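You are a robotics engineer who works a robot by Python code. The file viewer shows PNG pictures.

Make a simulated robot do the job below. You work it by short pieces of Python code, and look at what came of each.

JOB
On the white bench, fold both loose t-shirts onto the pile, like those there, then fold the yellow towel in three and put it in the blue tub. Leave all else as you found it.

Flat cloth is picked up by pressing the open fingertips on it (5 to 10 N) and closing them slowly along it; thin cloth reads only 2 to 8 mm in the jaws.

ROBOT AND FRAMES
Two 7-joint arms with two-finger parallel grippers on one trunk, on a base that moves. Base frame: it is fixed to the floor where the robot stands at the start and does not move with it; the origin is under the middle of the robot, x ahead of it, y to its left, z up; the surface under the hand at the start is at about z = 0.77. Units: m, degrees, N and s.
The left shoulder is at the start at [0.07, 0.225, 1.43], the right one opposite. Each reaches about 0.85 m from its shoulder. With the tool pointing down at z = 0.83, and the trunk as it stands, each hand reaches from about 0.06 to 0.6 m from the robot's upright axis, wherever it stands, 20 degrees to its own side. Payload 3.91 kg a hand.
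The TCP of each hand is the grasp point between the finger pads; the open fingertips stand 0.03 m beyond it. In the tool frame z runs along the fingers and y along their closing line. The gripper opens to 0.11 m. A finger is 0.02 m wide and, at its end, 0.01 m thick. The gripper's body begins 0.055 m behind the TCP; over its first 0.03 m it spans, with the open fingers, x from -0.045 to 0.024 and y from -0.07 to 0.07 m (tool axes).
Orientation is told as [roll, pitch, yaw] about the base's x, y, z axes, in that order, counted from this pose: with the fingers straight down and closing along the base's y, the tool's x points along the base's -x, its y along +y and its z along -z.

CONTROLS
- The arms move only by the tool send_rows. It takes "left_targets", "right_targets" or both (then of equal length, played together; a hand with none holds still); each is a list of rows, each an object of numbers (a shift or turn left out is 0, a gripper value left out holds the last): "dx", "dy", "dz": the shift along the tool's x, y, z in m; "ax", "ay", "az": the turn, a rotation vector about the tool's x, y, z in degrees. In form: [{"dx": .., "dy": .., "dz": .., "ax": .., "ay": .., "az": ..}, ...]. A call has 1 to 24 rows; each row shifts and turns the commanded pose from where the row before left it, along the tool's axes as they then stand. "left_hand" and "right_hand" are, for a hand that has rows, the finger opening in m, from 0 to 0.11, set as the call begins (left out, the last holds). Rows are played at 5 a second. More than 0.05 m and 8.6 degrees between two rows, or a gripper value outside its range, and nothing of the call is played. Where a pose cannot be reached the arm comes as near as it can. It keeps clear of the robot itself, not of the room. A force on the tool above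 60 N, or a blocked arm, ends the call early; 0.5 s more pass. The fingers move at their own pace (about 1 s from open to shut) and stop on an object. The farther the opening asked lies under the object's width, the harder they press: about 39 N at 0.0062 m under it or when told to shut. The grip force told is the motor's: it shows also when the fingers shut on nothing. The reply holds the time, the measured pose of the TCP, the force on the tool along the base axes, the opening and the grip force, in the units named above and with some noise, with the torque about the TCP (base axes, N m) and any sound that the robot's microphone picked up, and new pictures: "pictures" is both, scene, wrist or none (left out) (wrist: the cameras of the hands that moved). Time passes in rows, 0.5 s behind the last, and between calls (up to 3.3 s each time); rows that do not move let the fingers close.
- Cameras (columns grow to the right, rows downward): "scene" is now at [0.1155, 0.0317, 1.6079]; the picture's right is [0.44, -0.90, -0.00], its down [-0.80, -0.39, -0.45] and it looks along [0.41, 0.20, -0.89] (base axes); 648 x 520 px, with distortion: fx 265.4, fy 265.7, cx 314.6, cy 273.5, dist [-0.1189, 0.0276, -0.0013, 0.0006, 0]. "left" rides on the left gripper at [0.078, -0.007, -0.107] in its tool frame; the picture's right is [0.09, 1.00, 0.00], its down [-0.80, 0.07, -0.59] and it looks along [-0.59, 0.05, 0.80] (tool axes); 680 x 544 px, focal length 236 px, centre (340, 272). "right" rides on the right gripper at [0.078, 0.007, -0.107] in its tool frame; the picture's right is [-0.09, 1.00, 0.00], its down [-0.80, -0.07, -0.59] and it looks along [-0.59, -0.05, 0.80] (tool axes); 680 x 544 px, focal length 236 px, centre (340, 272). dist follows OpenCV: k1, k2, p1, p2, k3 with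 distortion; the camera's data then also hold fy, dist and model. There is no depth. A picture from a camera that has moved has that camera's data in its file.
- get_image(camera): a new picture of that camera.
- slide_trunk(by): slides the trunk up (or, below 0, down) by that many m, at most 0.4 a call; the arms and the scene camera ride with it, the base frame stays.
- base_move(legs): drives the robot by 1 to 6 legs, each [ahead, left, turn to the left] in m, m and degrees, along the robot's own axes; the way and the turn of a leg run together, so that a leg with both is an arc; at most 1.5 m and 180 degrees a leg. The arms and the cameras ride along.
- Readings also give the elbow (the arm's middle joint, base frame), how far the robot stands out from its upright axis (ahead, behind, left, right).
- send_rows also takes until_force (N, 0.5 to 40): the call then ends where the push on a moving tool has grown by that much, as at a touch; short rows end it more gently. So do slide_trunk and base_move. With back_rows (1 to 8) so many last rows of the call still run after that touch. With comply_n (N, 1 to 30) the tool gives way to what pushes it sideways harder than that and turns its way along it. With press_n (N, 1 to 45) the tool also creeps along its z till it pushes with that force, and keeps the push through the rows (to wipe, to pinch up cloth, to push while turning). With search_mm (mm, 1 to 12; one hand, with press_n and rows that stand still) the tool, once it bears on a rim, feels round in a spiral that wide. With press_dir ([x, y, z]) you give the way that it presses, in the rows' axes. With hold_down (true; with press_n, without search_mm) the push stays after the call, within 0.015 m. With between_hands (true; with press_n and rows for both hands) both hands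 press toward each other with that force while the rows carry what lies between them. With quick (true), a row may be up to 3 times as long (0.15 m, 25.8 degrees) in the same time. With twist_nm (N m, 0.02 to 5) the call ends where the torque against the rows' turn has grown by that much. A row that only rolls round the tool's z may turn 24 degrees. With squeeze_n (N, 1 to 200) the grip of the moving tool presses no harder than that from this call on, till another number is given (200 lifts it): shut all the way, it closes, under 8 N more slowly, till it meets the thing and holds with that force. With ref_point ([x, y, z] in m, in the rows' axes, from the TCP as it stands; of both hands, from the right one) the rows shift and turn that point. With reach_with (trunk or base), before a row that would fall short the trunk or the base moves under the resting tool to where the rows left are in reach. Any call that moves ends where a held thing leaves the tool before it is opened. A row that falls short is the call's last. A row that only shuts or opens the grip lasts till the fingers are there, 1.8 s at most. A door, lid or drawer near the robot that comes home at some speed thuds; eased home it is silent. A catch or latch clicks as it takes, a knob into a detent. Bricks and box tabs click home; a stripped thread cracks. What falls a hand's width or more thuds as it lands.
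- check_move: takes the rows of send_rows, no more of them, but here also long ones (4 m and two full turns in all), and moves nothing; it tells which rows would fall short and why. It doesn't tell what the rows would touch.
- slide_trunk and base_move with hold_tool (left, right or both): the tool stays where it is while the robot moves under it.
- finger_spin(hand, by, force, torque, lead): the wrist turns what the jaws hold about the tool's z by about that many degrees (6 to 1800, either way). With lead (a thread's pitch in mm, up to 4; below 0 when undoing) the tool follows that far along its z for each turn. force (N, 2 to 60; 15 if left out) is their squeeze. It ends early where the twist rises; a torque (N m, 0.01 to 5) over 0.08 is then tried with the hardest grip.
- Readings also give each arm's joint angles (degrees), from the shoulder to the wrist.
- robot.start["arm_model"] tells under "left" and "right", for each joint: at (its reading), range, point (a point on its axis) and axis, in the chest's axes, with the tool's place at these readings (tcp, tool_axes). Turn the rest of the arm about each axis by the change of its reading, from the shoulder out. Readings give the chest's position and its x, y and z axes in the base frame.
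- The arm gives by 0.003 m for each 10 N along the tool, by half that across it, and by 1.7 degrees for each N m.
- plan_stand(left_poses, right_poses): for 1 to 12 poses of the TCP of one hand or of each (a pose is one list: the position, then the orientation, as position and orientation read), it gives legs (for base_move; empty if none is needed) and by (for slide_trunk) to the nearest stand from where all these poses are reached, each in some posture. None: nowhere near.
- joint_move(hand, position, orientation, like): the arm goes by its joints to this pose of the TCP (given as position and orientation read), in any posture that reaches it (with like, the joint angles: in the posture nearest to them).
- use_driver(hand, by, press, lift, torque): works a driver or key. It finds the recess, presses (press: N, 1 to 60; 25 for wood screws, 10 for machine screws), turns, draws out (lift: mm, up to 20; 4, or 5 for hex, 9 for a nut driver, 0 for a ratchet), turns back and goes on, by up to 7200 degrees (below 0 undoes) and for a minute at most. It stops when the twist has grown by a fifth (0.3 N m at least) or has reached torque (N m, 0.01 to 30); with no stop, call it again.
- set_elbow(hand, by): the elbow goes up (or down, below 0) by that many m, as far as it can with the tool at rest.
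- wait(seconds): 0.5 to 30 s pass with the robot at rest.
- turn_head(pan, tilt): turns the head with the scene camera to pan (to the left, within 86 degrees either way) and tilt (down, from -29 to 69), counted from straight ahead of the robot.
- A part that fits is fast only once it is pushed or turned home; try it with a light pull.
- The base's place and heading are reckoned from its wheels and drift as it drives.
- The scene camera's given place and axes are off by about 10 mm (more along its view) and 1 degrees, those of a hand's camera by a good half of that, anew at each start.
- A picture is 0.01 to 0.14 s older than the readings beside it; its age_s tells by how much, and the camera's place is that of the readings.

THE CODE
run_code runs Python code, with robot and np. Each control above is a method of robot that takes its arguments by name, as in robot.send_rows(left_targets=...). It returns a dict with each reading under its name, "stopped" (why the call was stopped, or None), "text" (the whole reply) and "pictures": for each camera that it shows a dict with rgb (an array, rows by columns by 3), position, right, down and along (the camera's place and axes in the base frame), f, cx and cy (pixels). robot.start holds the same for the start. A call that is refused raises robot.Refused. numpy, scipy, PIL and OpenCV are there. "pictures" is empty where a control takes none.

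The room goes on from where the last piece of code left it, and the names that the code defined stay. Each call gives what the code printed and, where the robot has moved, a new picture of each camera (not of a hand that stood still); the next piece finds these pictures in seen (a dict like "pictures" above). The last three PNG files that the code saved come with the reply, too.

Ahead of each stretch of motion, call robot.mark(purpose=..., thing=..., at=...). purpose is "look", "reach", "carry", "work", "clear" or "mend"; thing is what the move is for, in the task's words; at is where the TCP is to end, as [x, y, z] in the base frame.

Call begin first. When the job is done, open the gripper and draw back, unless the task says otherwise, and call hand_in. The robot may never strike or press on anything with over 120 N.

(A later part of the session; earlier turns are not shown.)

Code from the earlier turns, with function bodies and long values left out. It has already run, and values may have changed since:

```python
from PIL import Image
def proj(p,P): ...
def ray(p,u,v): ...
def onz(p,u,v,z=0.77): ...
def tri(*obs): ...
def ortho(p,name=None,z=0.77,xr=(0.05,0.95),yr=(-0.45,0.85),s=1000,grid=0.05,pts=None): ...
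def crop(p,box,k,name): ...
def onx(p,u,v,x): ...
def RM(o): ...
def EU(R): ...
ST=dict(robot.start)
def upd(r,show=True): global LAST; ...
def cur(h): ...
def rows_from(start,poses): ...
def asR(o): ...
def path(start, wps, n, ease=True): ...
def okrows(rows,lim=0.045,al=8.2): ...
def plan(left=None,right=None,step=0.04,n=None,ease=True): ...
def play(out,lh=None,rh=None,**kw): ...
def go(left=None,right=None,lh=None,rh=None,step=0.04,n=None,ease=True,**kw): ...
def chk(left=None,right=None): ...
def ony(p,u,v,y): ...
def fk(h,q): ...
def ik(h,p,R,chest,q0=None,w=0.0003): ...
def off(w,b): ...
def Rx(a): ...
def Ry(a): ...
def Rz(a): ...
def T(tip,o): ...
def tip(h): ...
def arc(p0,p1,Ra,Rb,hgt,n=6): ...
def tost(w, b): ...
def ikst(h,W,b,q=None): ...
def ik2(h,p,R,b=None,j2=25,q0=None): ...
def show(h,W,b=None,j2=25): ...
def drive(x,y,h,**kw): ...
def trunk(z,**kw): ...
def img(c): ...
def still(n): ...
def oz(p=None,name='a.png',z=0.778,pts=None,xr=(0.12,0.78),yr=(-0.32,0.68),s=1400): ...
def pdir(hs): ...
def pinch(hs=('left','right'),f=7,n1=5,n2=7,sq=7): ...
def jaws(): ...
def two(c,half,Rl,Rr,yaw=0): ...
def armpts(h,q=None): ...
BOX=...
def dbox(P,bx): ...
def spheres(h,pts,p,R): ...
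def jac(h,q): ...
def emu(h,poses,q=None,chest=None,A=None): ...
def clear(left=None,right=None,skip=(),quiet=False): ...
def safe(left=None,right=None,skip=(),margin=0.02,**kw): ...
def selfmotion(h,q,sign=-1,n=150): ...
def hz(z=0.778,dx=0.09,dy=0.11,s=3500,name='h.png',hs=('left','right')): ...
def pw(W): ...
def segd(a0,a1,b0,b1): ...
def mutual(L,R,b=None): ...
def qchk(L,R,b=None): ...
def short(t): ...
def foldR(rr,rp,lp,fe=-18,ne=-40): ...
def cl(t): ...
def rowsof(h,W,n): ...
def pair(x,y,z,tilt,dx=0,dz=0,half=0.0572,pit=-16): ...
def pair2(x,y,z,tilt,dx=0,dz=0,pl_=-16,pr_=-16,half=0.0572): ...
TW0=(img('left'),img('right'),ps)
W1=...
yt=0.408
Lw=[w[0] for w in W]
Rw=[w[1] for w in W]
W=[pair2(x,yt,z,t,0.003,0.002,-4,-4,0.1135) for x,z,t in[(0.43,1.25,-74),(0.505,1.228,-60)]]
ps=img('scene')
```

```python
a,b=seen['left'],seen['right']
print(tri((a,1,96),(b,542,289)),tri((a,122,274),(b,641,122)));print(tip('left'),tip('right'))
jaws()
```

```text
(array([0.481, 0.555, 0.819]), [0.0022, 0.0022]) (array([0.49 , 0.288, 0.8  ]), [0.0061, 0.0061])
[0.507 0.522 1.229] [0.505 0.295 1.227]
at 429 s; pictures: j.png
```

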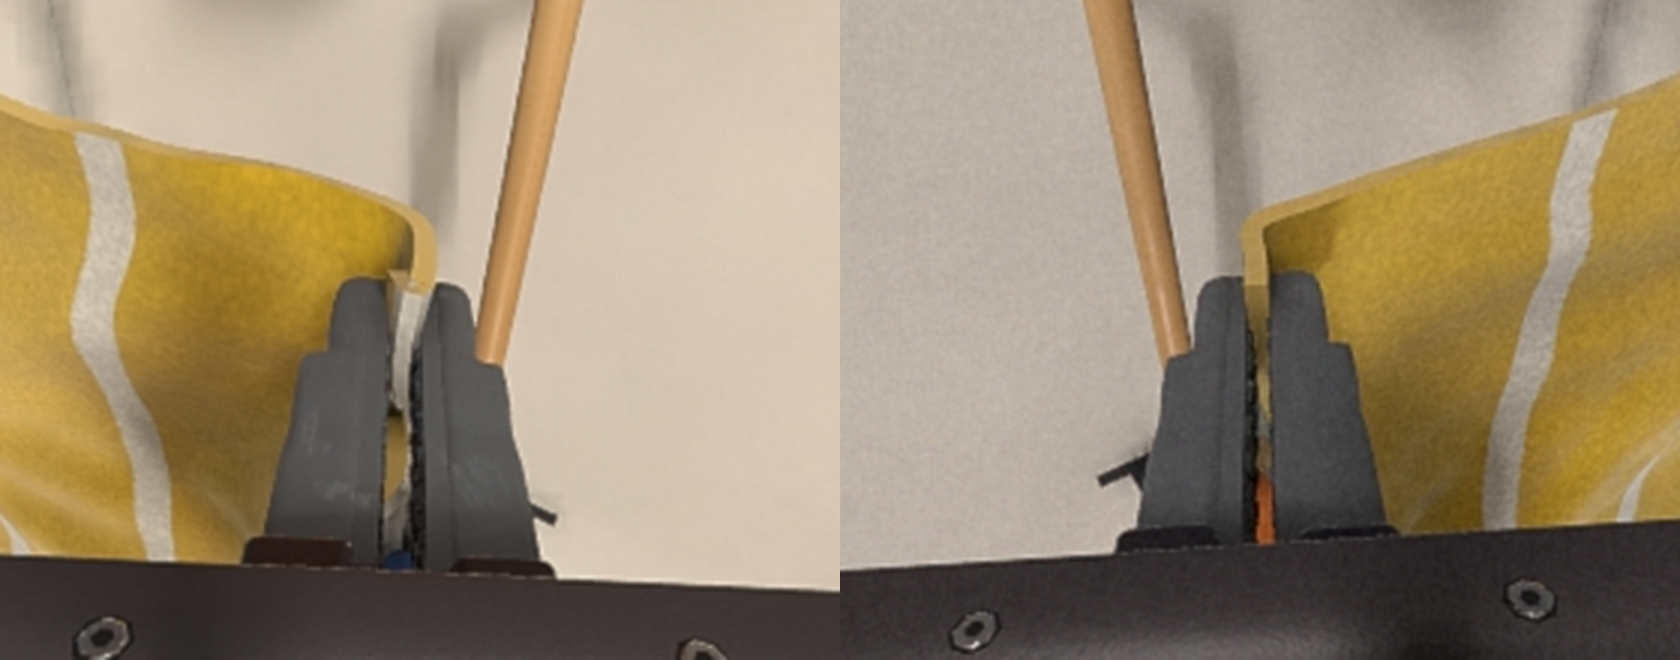

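```python
W=[pair2(x,yt,z,t,0.002,0.001,-4,-4,0.1135) for x,z,t in[(0.503,1.198,-58),(0.474,1.16,-55),(0.405,1.098,-51),(0.315,1.015,-44),(0.245,0.95,-37),(0.214,0.918,-32)]]
r=safe([w[0] for w in W],[w[1] for w in W],n=20,lh=0.0,rh=0.0,squeeze_n=200)
ps=img('scene');oz(ps,'a.png',xr=(0.1,0.7),yr=(0.1,0.7),s=1800,z=0.776)
```

```text
clear left {} q end [ -1.  34. -48. 107.   7. -58. -40.]
 clear right {} q end [  5.  42. -54. 108.   0. -56. -26.]
t=433.7 stop=None
  l p[0.199 0.524 0.943] o[ 32.  -3. -92.] F[-0.4 -2.3  0.5] gap 0.0040 gf 39
  r p[0.198 0.292 0.942] o[-32.  -4.  92.] F[1.  0.7 1.7] gap 0.0027 gf 39
  left joints allow a turn about the tool's z of: [240.0, -120.0] | right joints allow a turn about the tool's z of: [150.0, -240.0] | stops so far: 1
at 434 s; pictures: scene, right, left, a.png
```

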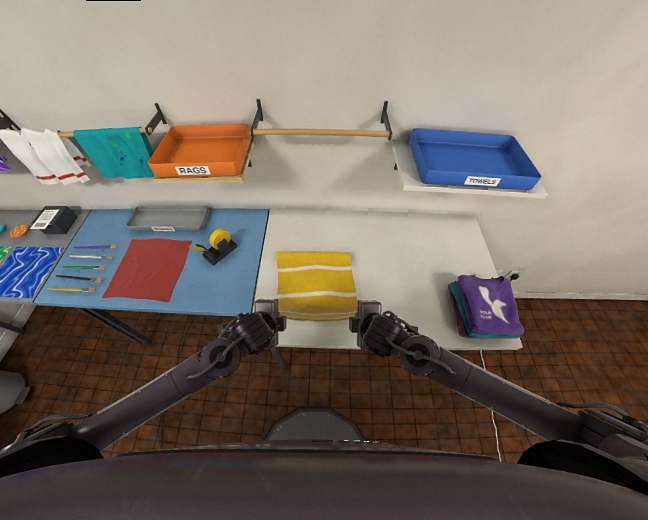

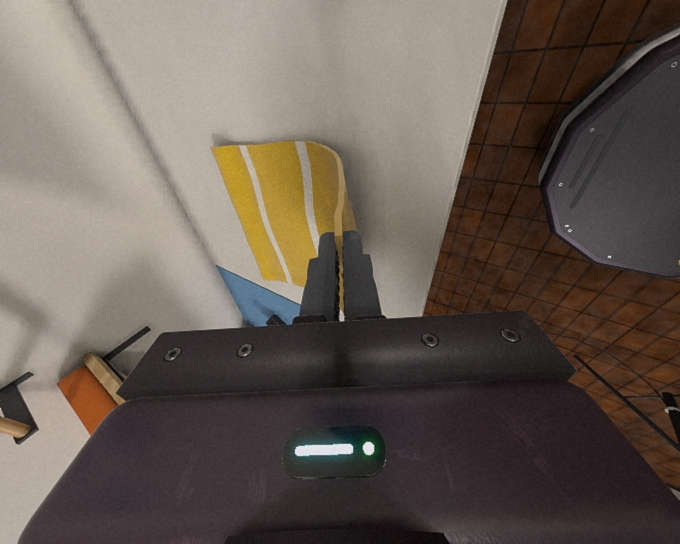

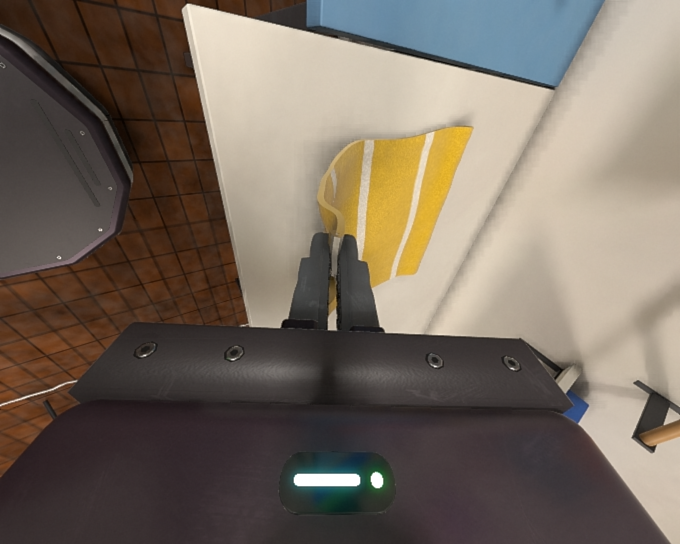

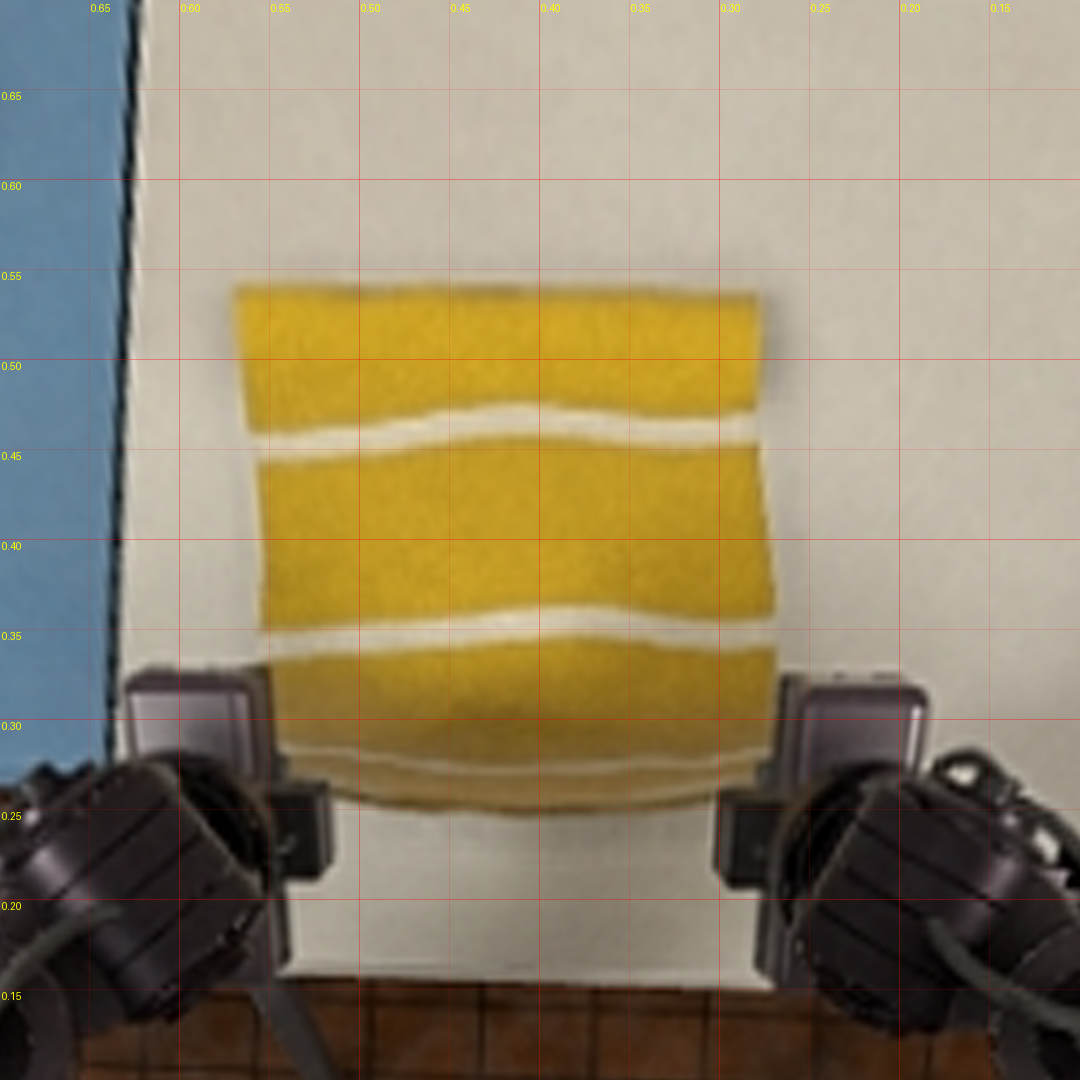

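```python
pl=img('left');pr=img('right');ps=img('scene')
o=Image.new('RGB',(1700,850))
o.paste(Image.fromarray(pl['rgb']).crop((310,110,480,280)).resize((850,850),Image.LANCZOS),(0,0));o.paste(Image.fromarray(pr['rgb']).crop((195,120,365,290)).resize((850,850),Image.LANCZOS),(850,0));o.save('h.png')
crop(ps,(260,235,375,330),9,'s.png')
print(tri((pl,472,127),(pr,262,279)),tri((pl,415,275),(pr,212,148)))
print(tri((pl,431,134),(pr,289,283)),tri((pl,394,277),(pr,243,146)))
print(onz(pl,369,141,0.777),onz(pr,300,141,0.777))
```

```text
(array([0.533, 0.562, 0.785]), [0.0056, 0.0056]) (array([0.514, 0.279, 0.793]), [0.002, 0.002])
(array([0.457, 0.552, 0.774]), [0.0043, 0.0043]) (array([0.466, 0.279, 0.776]), [0.0007, 0.0007])
[0.34  0.548 0.777] [0.355 0.269 0.777]
at 434 s; pictures: h.png, s.png
```

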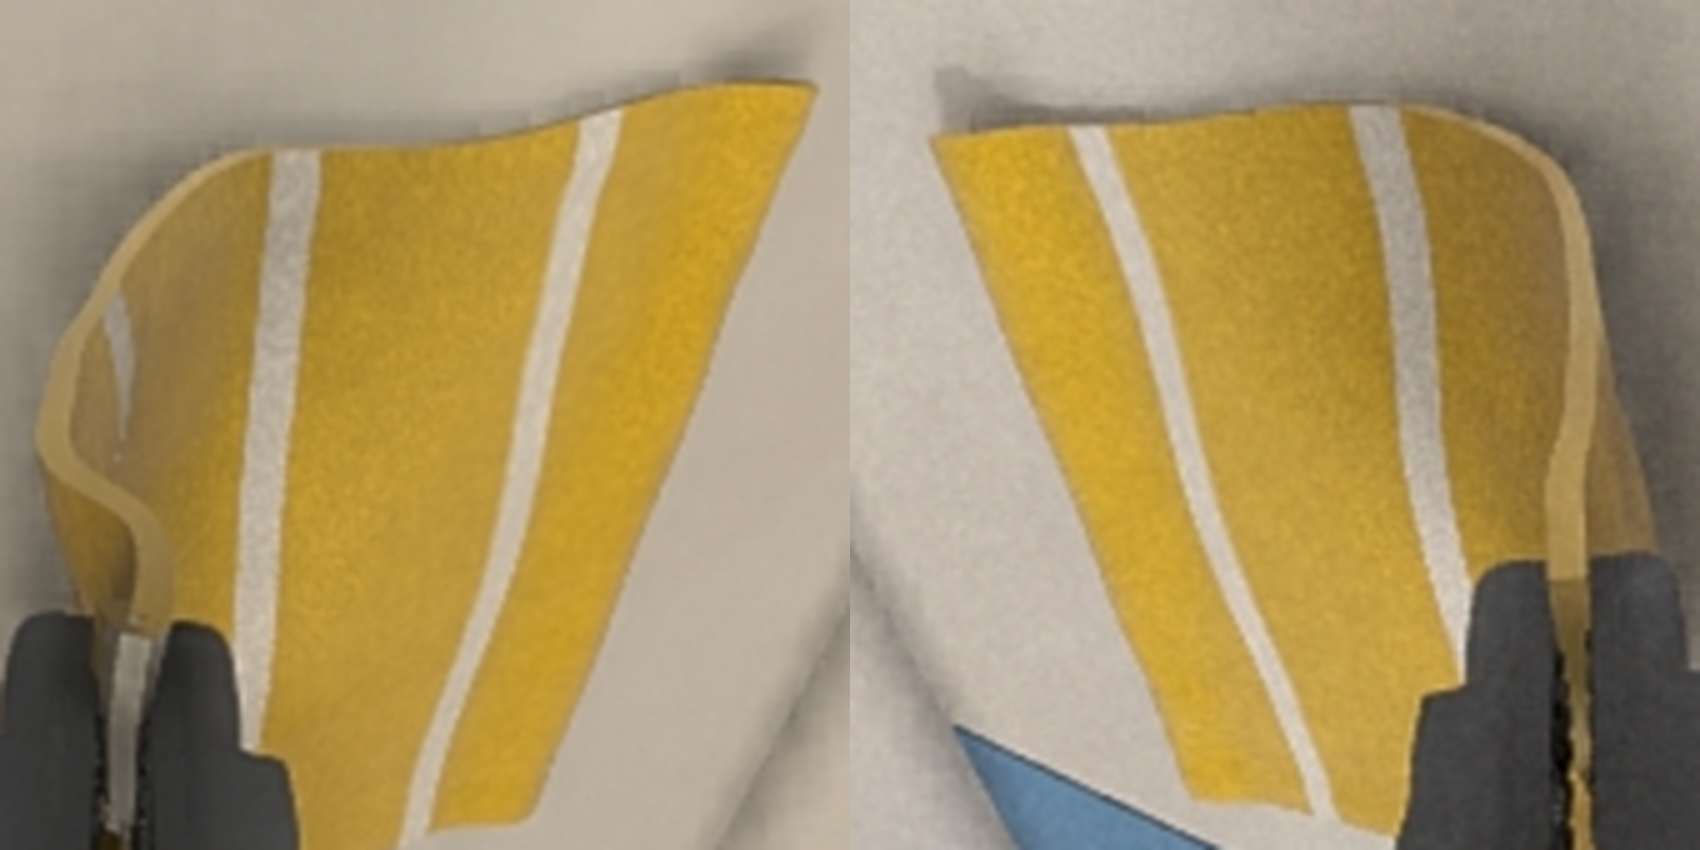

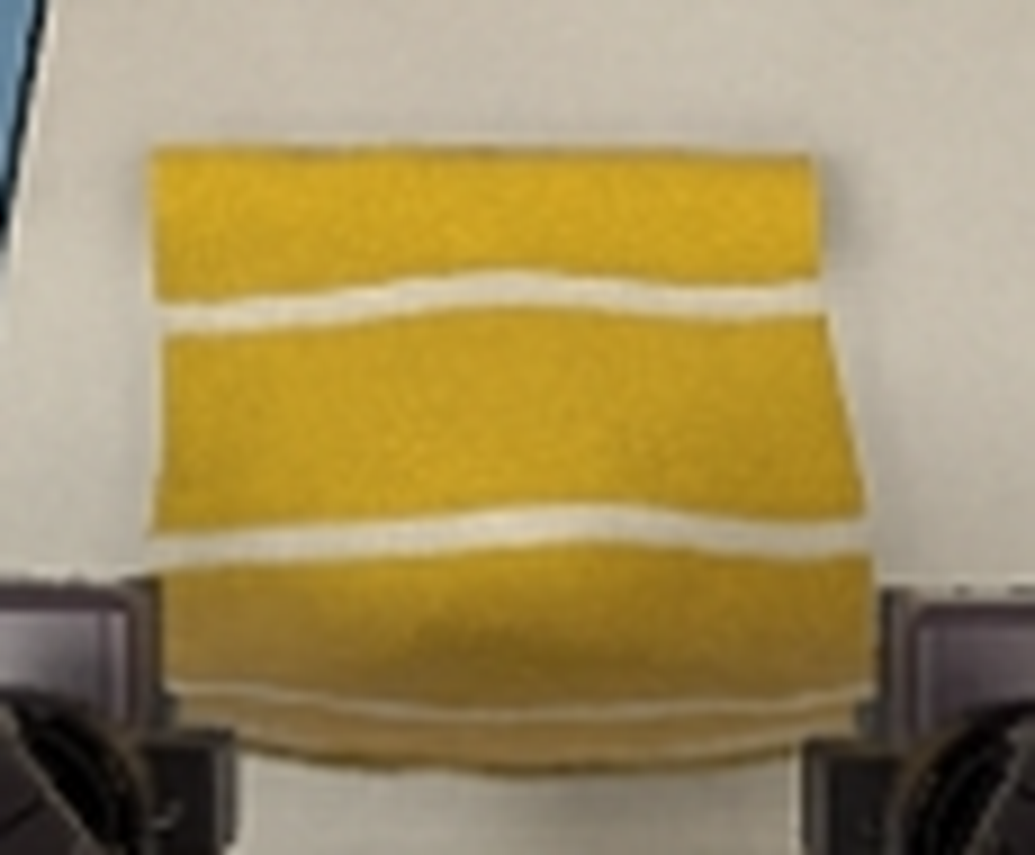

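```python
robot.mark(purpose='mend',thing='yellow towel: roll out the curled end',at=[0.108,0.408,0.92])
W=[pair2(x,yt,z,t,0.0,0.0,-4,-4,0.1135) for x,z,t in[(0.17,0.908,-34),(0.125,0.90,-35)]]
r=safe([w[0] for w in W],[w[1] for w in W],n=8,lh=0.0,rh=0.0)
ps=img('scene');oz(ps,'a.png',xr=(0.1,0.7),yr=(0.1,0.7),s=1800,z=0.776)
```

```text
clear left {} q end [ -4.  41. -68. 111.  36. -51. -49.]
 clear right {} q end [  2.  47. -74. 112.  33. -51. -40.]
t=436.0 stop=None
  l p[0.108 0.524 0.925] o[ 35.  -3. -92.] F[-1.1 -1.1  1.8] gap 0.0040 gf 39
  r p[0.108 0.292 0.925] o[-35.  -3.  92.] F[1.4 1.1 0.2] gap 0.0027 gf 39
  left joints allow a turn about the tool's z of: [230.0, -190.0] | right joints allow a turn about the tool's z of: [230.0, -210.0] | stops so far: 1
at 436 s; pictures: scene, right, left, a.png
```

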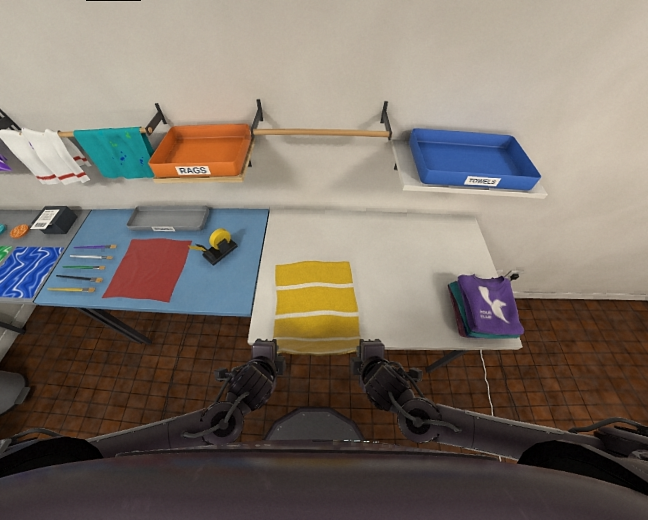

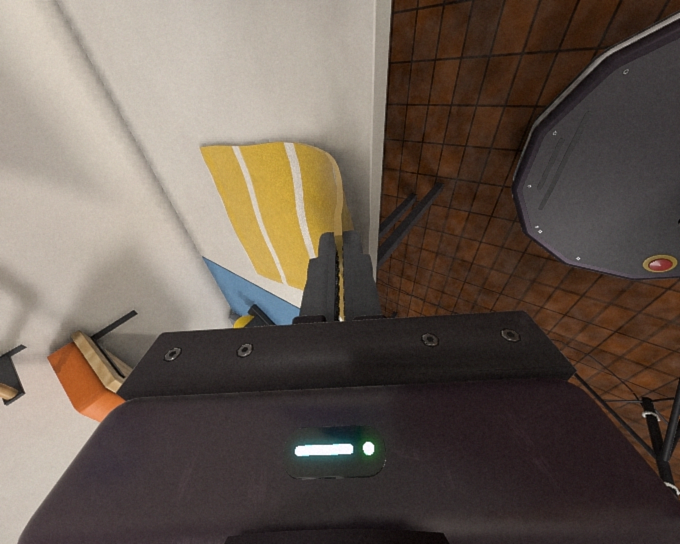

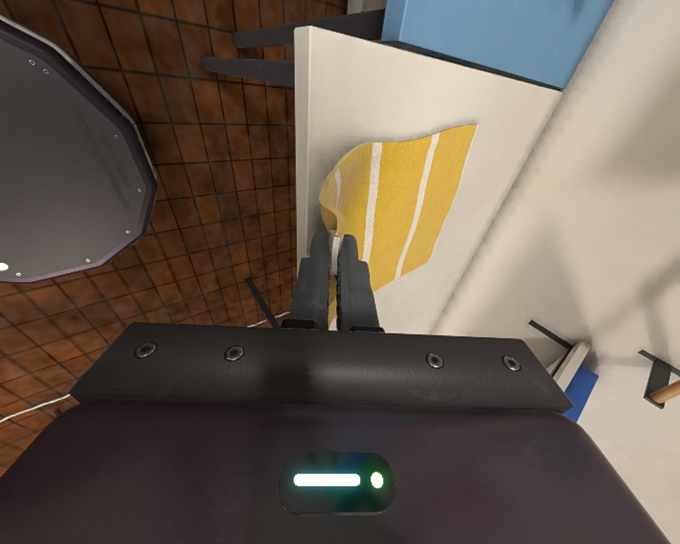

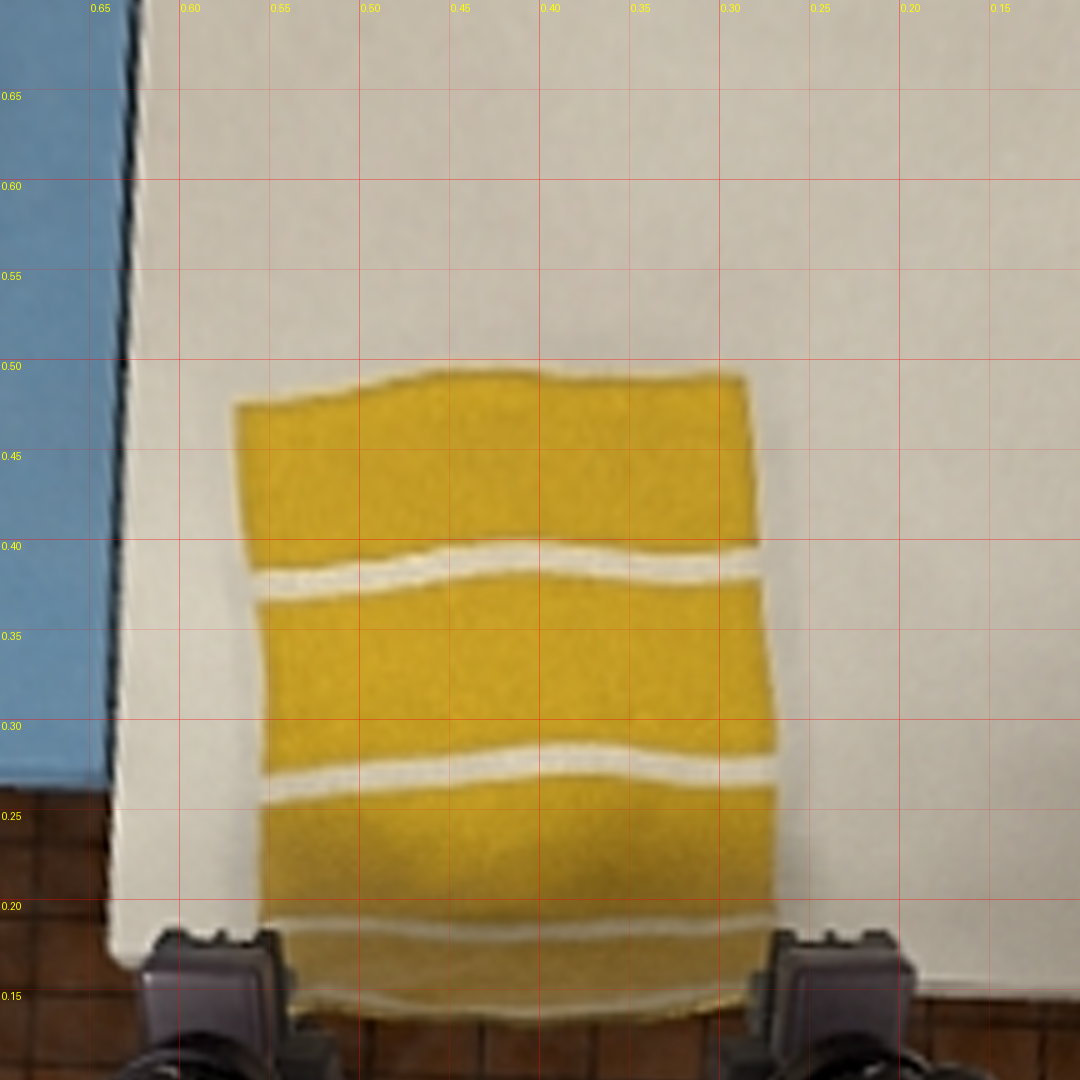

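```python
robot.mark(purpose='work',thing='yellow towel: fold the near third over',at=[0.305,0.413,0.823])
drive(-0.145,0.418,0)
W=[pair2(x,y,z,t,-0.004,0.0,-4,-4,0.1135) for x,y,z,t in[(0.24,0.412,0.872,-22),(0.28,0.413,0.832,-6),(0.301,0.414,0.795,8)]]
r=safe([w[0] for w in W],[w[1] for w in W],n=10,lh=0.0,rh=0.0)
ps=img('scene');oz(ps,'a.png',xr=(0.1,0.7),yr=(0.1,0.7),s=1800,z=0.78);jaws()
```

```text
t=437.8 stop=None
  l p[0.178 0.526 0.924] o[ 35.  -3. -92.] F[-0.2 -3.8 -2.1] gap 0.0040 gf 39
  r p[0.178 0.294 0.925] o[-35.  -3.  92.] F[-0.1 -0.5  0.6] gap 0.0027 gf 40
  stops so far: 1
  base [-0.1514, 0.4223, 0.3] chest [-0.1457, 0.42, 1.4391]
 clear left {} q end [ 18.   2. -15.  51. -40. -72. -39.]
 clear right {} q end [ 25.   6. -24.  46. -53. -63. -23.]
t=441.4 stop=None
  l p[0.304 0.53  0.825] o[ -8.  -4. -90.] F[-0.7 -4.1 -0.3] gap 0.0040 gf 39
  r p[0.307 0.298 0.824] o[ 8. -4. 89.] F[ 0.  -0.7 -0.2] gap 0.0027 gf 39
  left joints allow a turn about the tool's z of: [240.0, -100.0] | right joints allow a turn about the tool's z of: [150.0, -240.0] | stops so far: 1
at 441 s; pictures: scene, right, left, a.png, j.png
```

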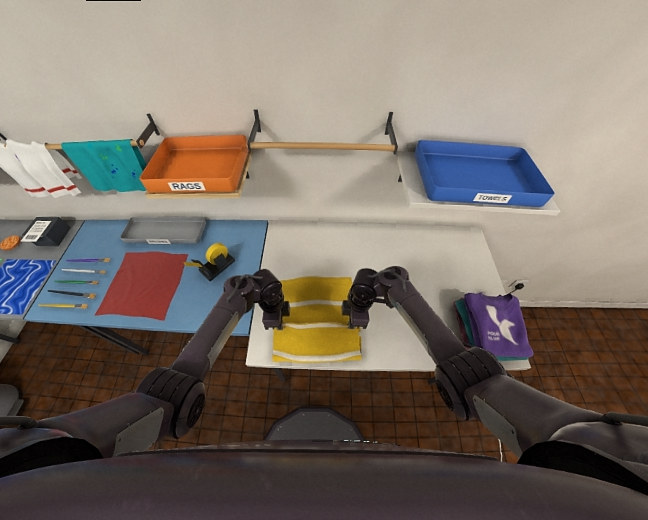

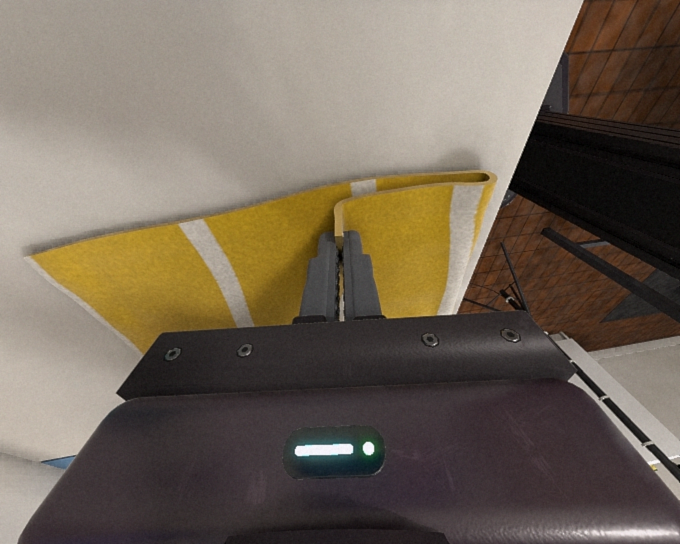

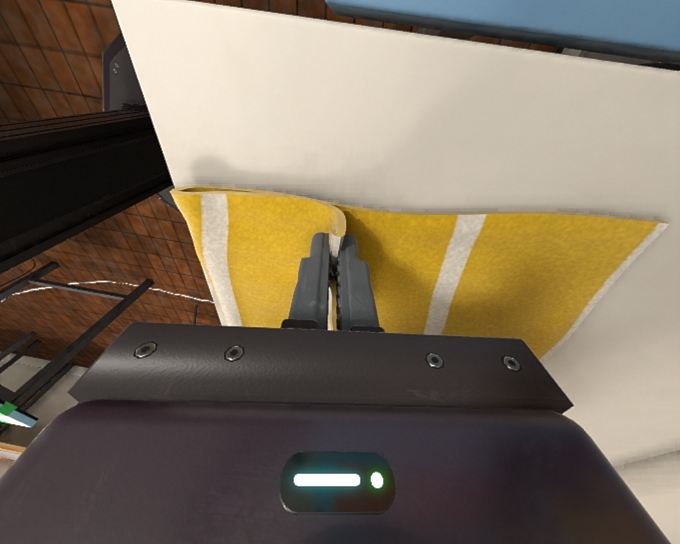

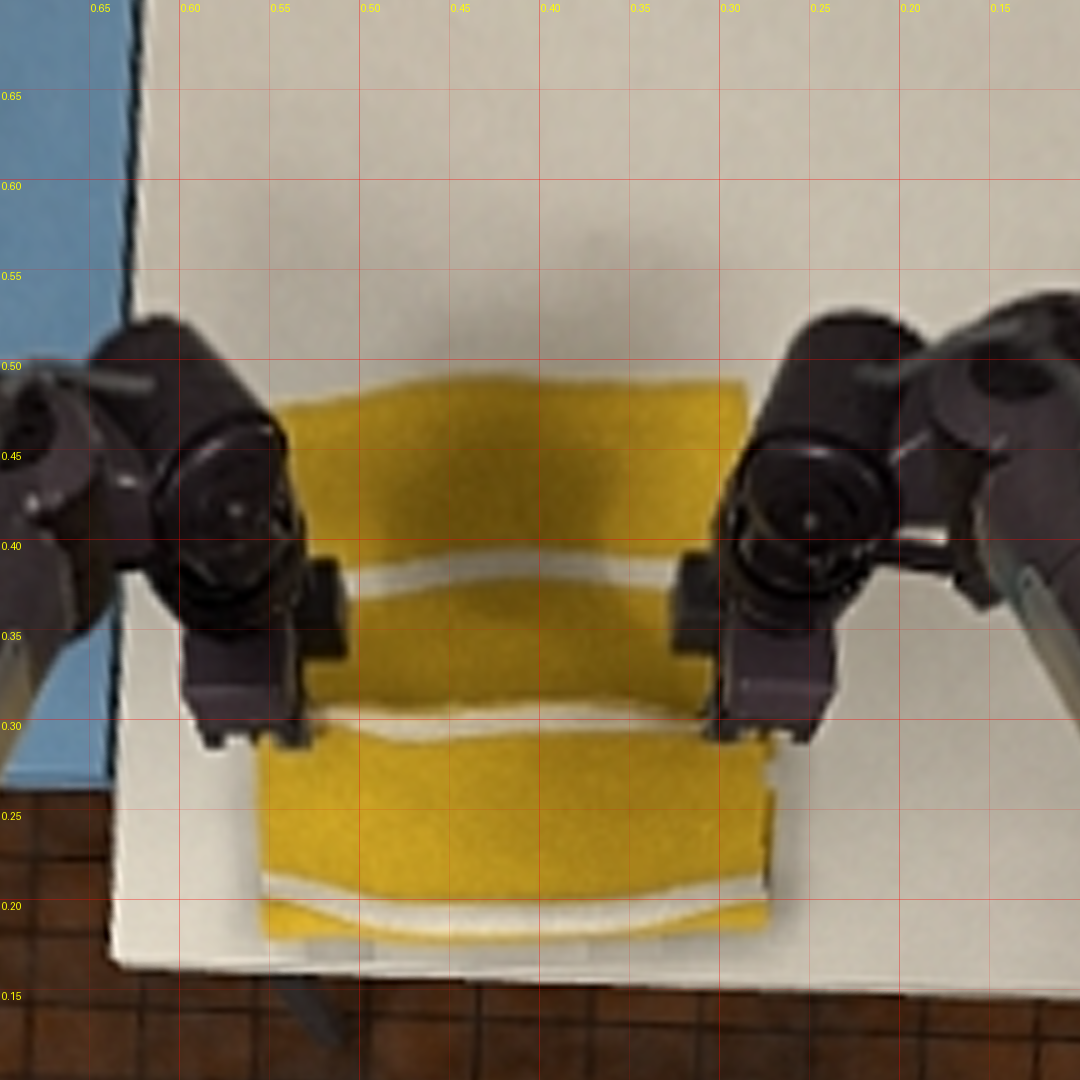

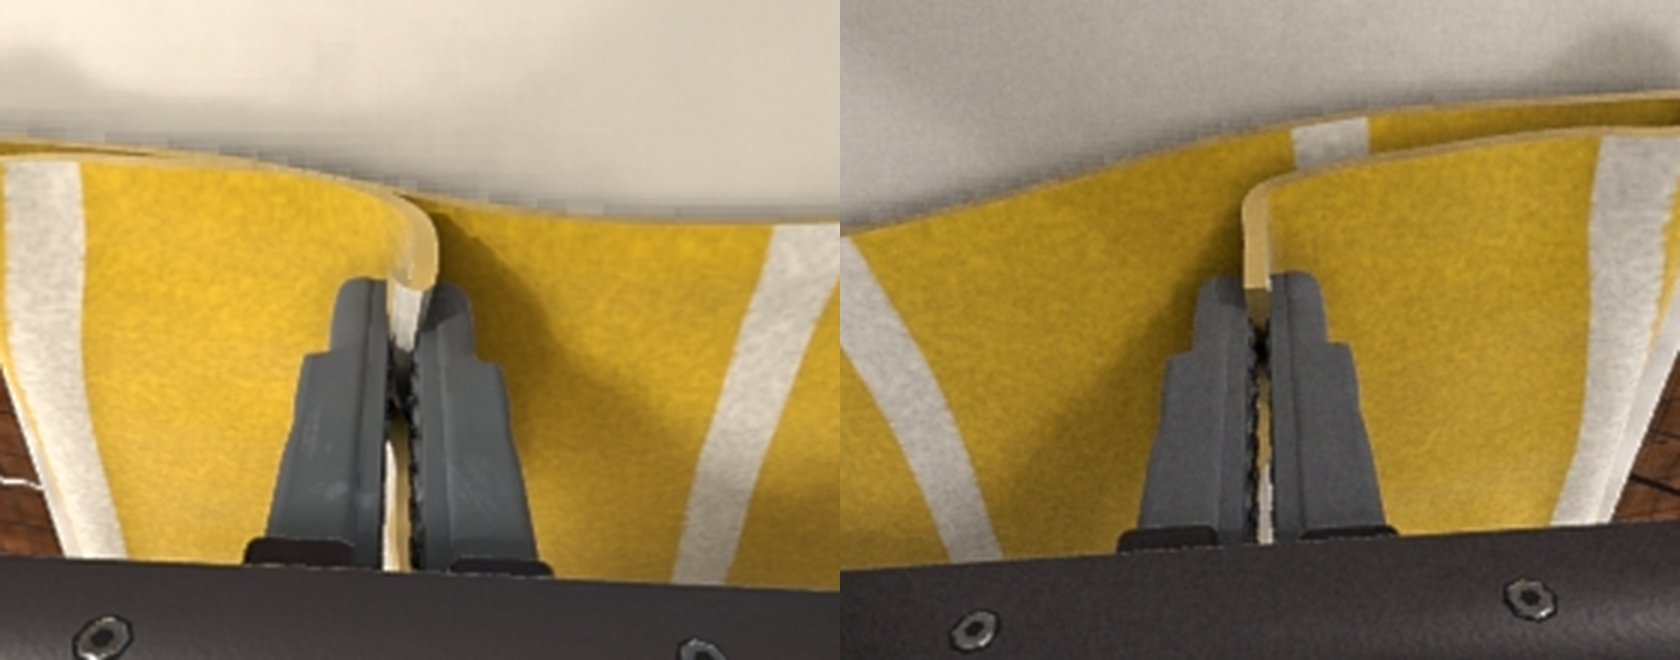

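```python
pl=img('left');pr=img('right')
print('foldL',onz(pl,171,192,0.781),'farL',onz(pl,667,224,0.776),'foldR',onz(pr,496,177,0.781),'farR',onz(pr,25,258,0.776))
robot.mark(purpose='clear',thing='yellow towel, near edge',at=[0.36,0.414,0.87])
A_=pair2(0.305,0.414,0.793,9,-0.004,0,-4,-4,0.1135)
r=go([A_[0]],[A_[1]],n=3,lh=0.025,rh=0.025)
W=[pair2(x,y,z,t,dx,0.0,-4,-4,0.1135) for x,y,z,t,dx in[(0.335,0.414,0.79,8,-0.004),(0.355,0.415,0.797,6,-0.004),(0.372,0.42,0.835,3,-0.008),(0.39,0.426,0.885,3,-0.012)]]
r=safe([w[0] for w in W],[w[1] for w in W],n=9,lh=0.025,rh=0.025)
ps=img('scene');oz(ps,'a.png',xr=(0.1,0.7),yr=(0.1,0.7),s=1800,z=0.78)
```

```text
foldL [0.175 0.54  0.781] farL [0.486 0.564 0.776] foldR [0.194 0.276 0.781] farR [0.503 0.287 0.776]
t=442.2 stop=None
  l p[0.308 0.529 0.822] o[ -9.  -4. -90.] F[-0.9 -2.7 -0.1] gap 0.0250 gf 0
  r p[0.311 0.298 0.822] o[ 9. -4. 89.] F[-1.6 -0.6 -0.2] gap 0.0247 gf 0
  left joints allow a turn about the tool's z of: [240.0, -100.0] | right joints allow a turn about the tool's z of: [150.0, -230.0] | stops so far: 1
 clear left {} q end [ 26.  -1.  -6.  55. -46. -81. -39.]
 clear right {} q end [ 36.   3. -17.  44. -59. -70. -21.]
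t=444.9 stop=None
  l p[0.385 0.542 0.916] o[ -3.  -4. -90.] F[-1.6 -2.1 -0.3] gap 0.0250 gf 0
  r p[0.398 0.311 0.916] o[ 3. -4. 90.] F[ 1.   1.  -0.9] gap 0.0247 gf 0
  left joints allow a turn about the tool's z of: [240.0, -130.0] | right joints allow a turn about the tool's z of: [160.0, -240.0] | stops so far: 1
at 445 s; pictures: scene, right, left, a.png
```

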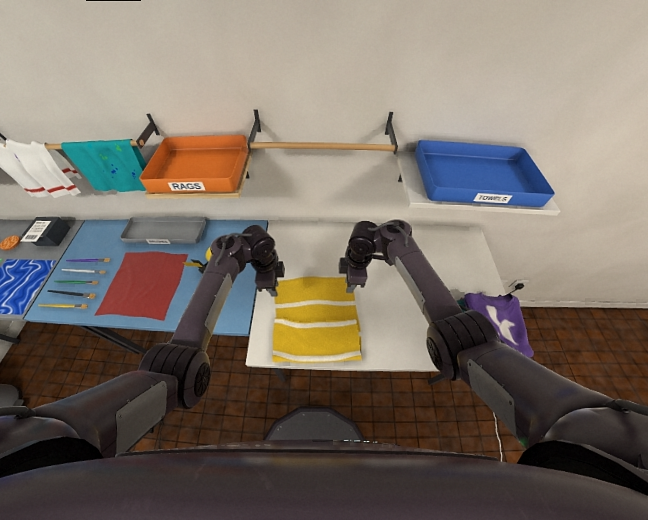

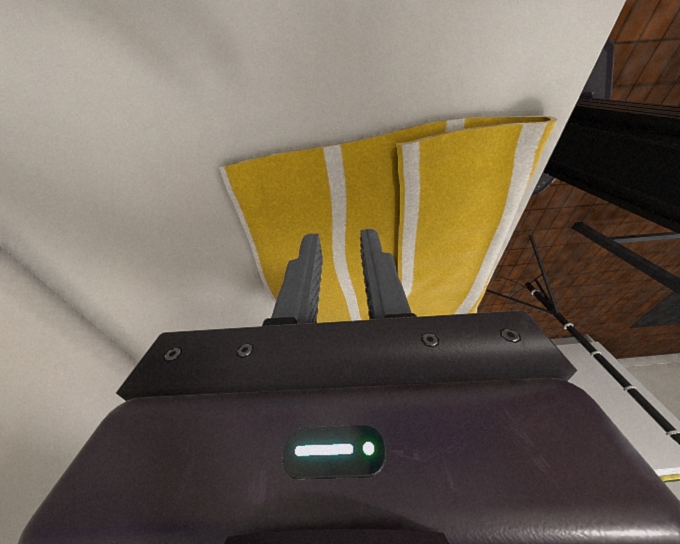

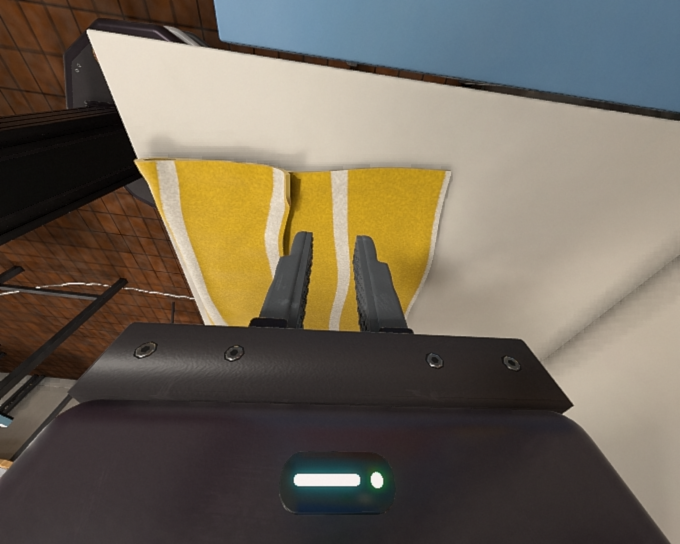

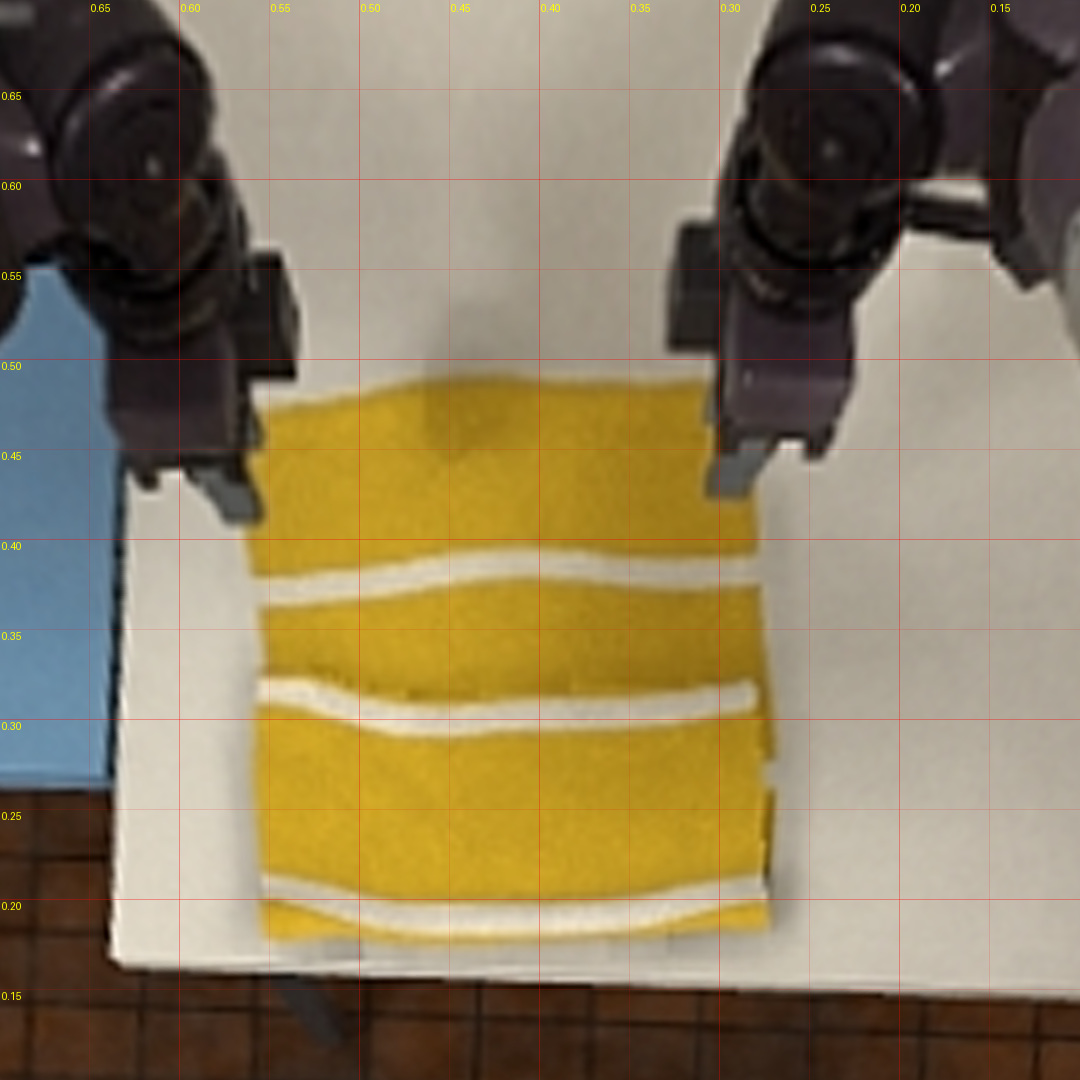

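```python
ps=img('scene');crop(ps,(390,125,570,225),8,'s.png');crop(TW0[2],(405,110,630,220),6.4,'s2.png');SB=ps
```

```text
at 445 s; pictures: s.png, s2.png
```

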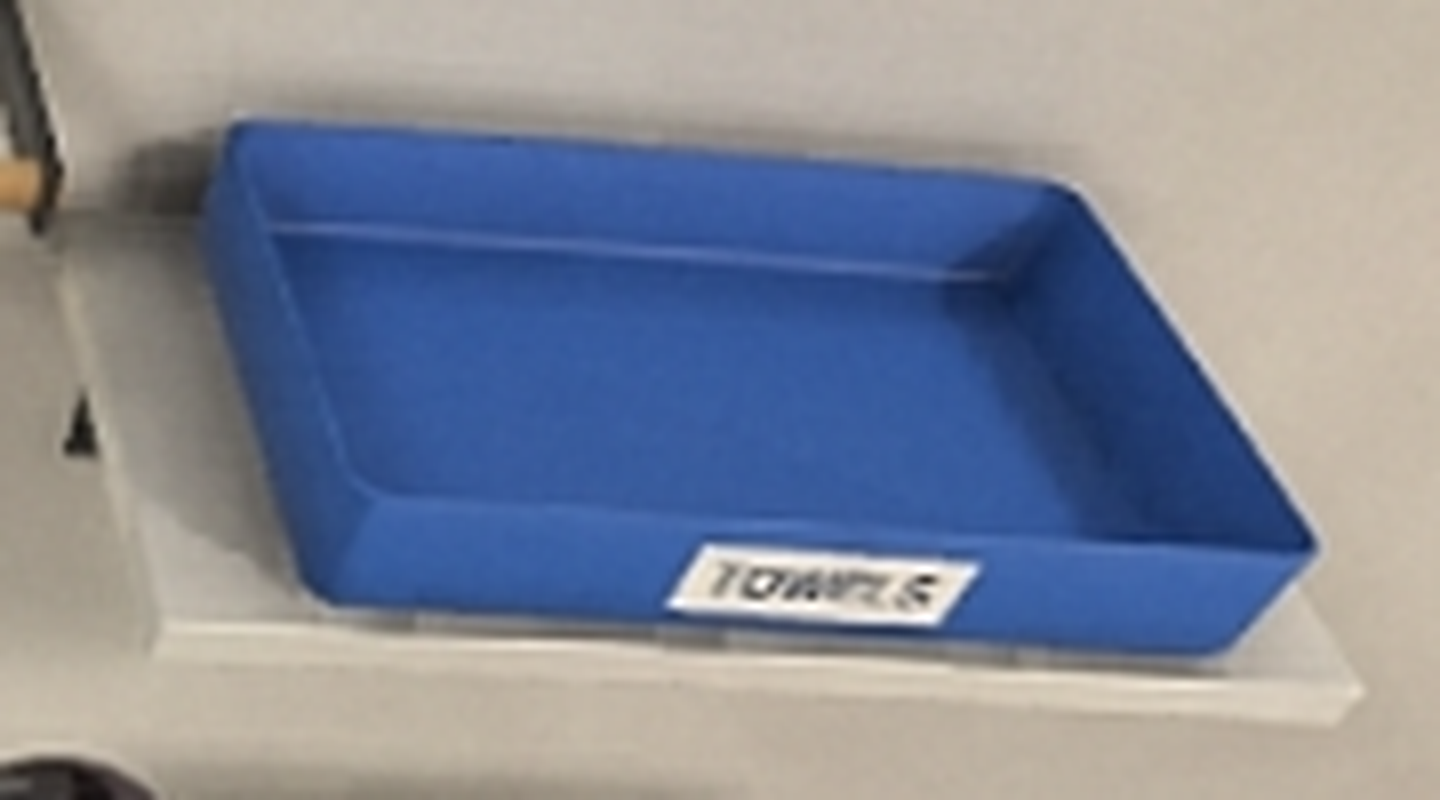

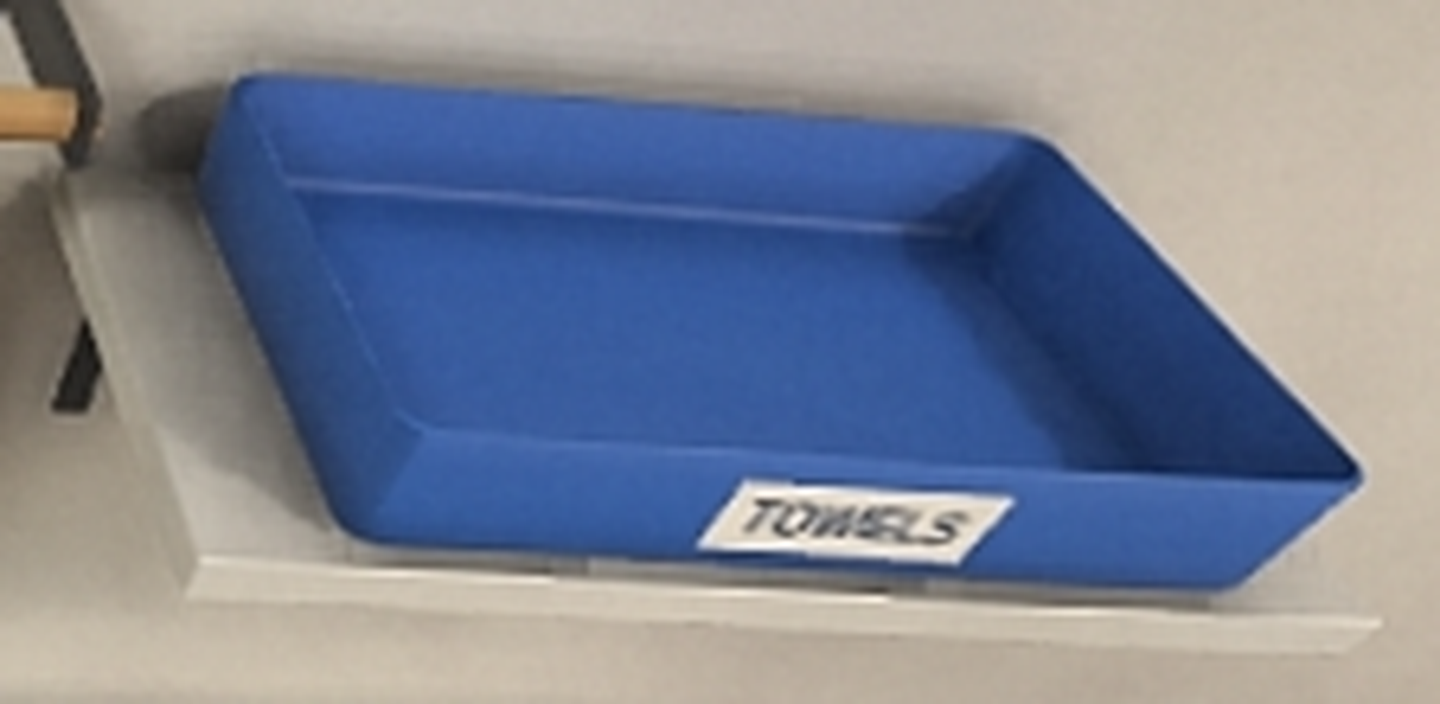

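```python
fa=lambda u,v:(SB,390+u/8-0.5,125+v/8-0.5);fb=lambda u,v:(TW0[2],405+u/6.4-0.5,110+v/6.4-0.5)
for n_,a,b in[('shelf FL',(162,622),(202,558)),('shelf FR',(1362,688),(1383,620)),('rim FL',(368,490),(415,425)),('rim FR',(1318,548),(1362,480)),('rim BL',(235,125),(240,78)),('rim BR',(1068,187),(1045,135)),('label TL',(705,545),(745,480)),('floor BR',(1010,278),(972,235))]:
    print(n_,tri(fa(*a),fb(*b)))
for b in[(-0.065,0.42,0,1.37),(-0.065,0.45,0,1.37)]:
  for pr_,tl in[(-4,3),(6,2),(10,2)]:
    P=pair2(0.482,0.426,0.80,tl,-0.016,0,-2,pr_,0.115)
    for h,Q in zip(('left','right'),P):
        q,e,pts=ik2(h,*Q,b,5,ST[h+'_joint angles']);print(b[1],pr_,h,q.round(0),round(e,4),pts[4],pts[5])
```

```text
shelf FL (array([0.509, 0.166, 1.132]), [0.0, 0.0])
shelf FR (array([ 0.496, -0.281,  1.132]), [0.0003, 0.0003])
rim FL (array([0.526, 0.106, 1.175]), [0.0004, 0.0004])
rim FR (array([ 0.514, -0.236,  1.178]), [0.0007, 0.0007])
rim BL (array([0.737, 0.101, 1.176]), [0.0001, 0.0001])
rim BR (array([ 0.715, -0.233,  1.184]), [0.0004, 0.0004])
label TL (array([ 0.515, -0.012,  1.168]), [0.0, 0.0])
floor BR (array([ 0.717, -0.237,  1.14 ]), [0.0006, 0.0006])
0.42 -4 left [ 25.  -3.  -8.  53. -22. -81. -60.] 0.0 [0.422 0.586 1.034] [0.485 0.549 1.02 ]
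0.42 -4 right [ 31.  -3.  -8.  45. -27. -77. -55.] 0.0 [0.442 0.253 1.036] [0.501 0.296 1.019]
0.42 6 left [ 24.  -3.  -9.  55. -22. -80. -59.] 0.0 [0.418 0.587 1.033] [0.482 0.549 1.02 ]
0.42 6 right [ 32.  -3. -20.  45. -18. -79. -54.] 0.0 [0.439 0.292 1.039] [0.498 0.334 1.019]
0.42 10 left [ 24.  -3.  -9.  55. -22. -80. -59.] 0.0 [0.418 0.587 1.033] [0.482 0.549 1.02 ]
0.42 10 right [ 34.  -3. -25.  43. -16. -80. -52.] 0.0 [0.44  0.307 1.039] [0.498 0.349 1.017]
0.45 -4 left [ 28.  -4. -12.  50. -25. -79. -53.] 0.0 [0.427 0.593 1.035] [0.485 0.549 1.02 ]
0.45 -4 right [ 29.  -2.  -4.  48. -23. -79. -62.] 0.0 [0.437 0.26  1.034] [0.501 0.296 1.019]
0.45 6 left [ 27.  -4. -12.  52. -25. -79. -53.] 0.0 [0.424 0.594 1.035] [0.482 0.549 1.02 ]
0.45 6 right [ 30.  -1. -17.  48. -15. -80. -60.] 0.0 [0.434 0.298 1.037] [0.498 0.334 1.019]
0.45 10 left [ 27.  -4. -12.  52. -25. -79. -53.] 0.0 [0.424 0.594 1.035] [0.482 0.549 1.02 ]
0.45 10 right [ 31.  -1. -22.  47. -13. -81. -58.] 0.0 [0.435 0.313 1.037] [0.498 0.349 1.017]
at 445 s; pictures: none, as the robot has not moved
```

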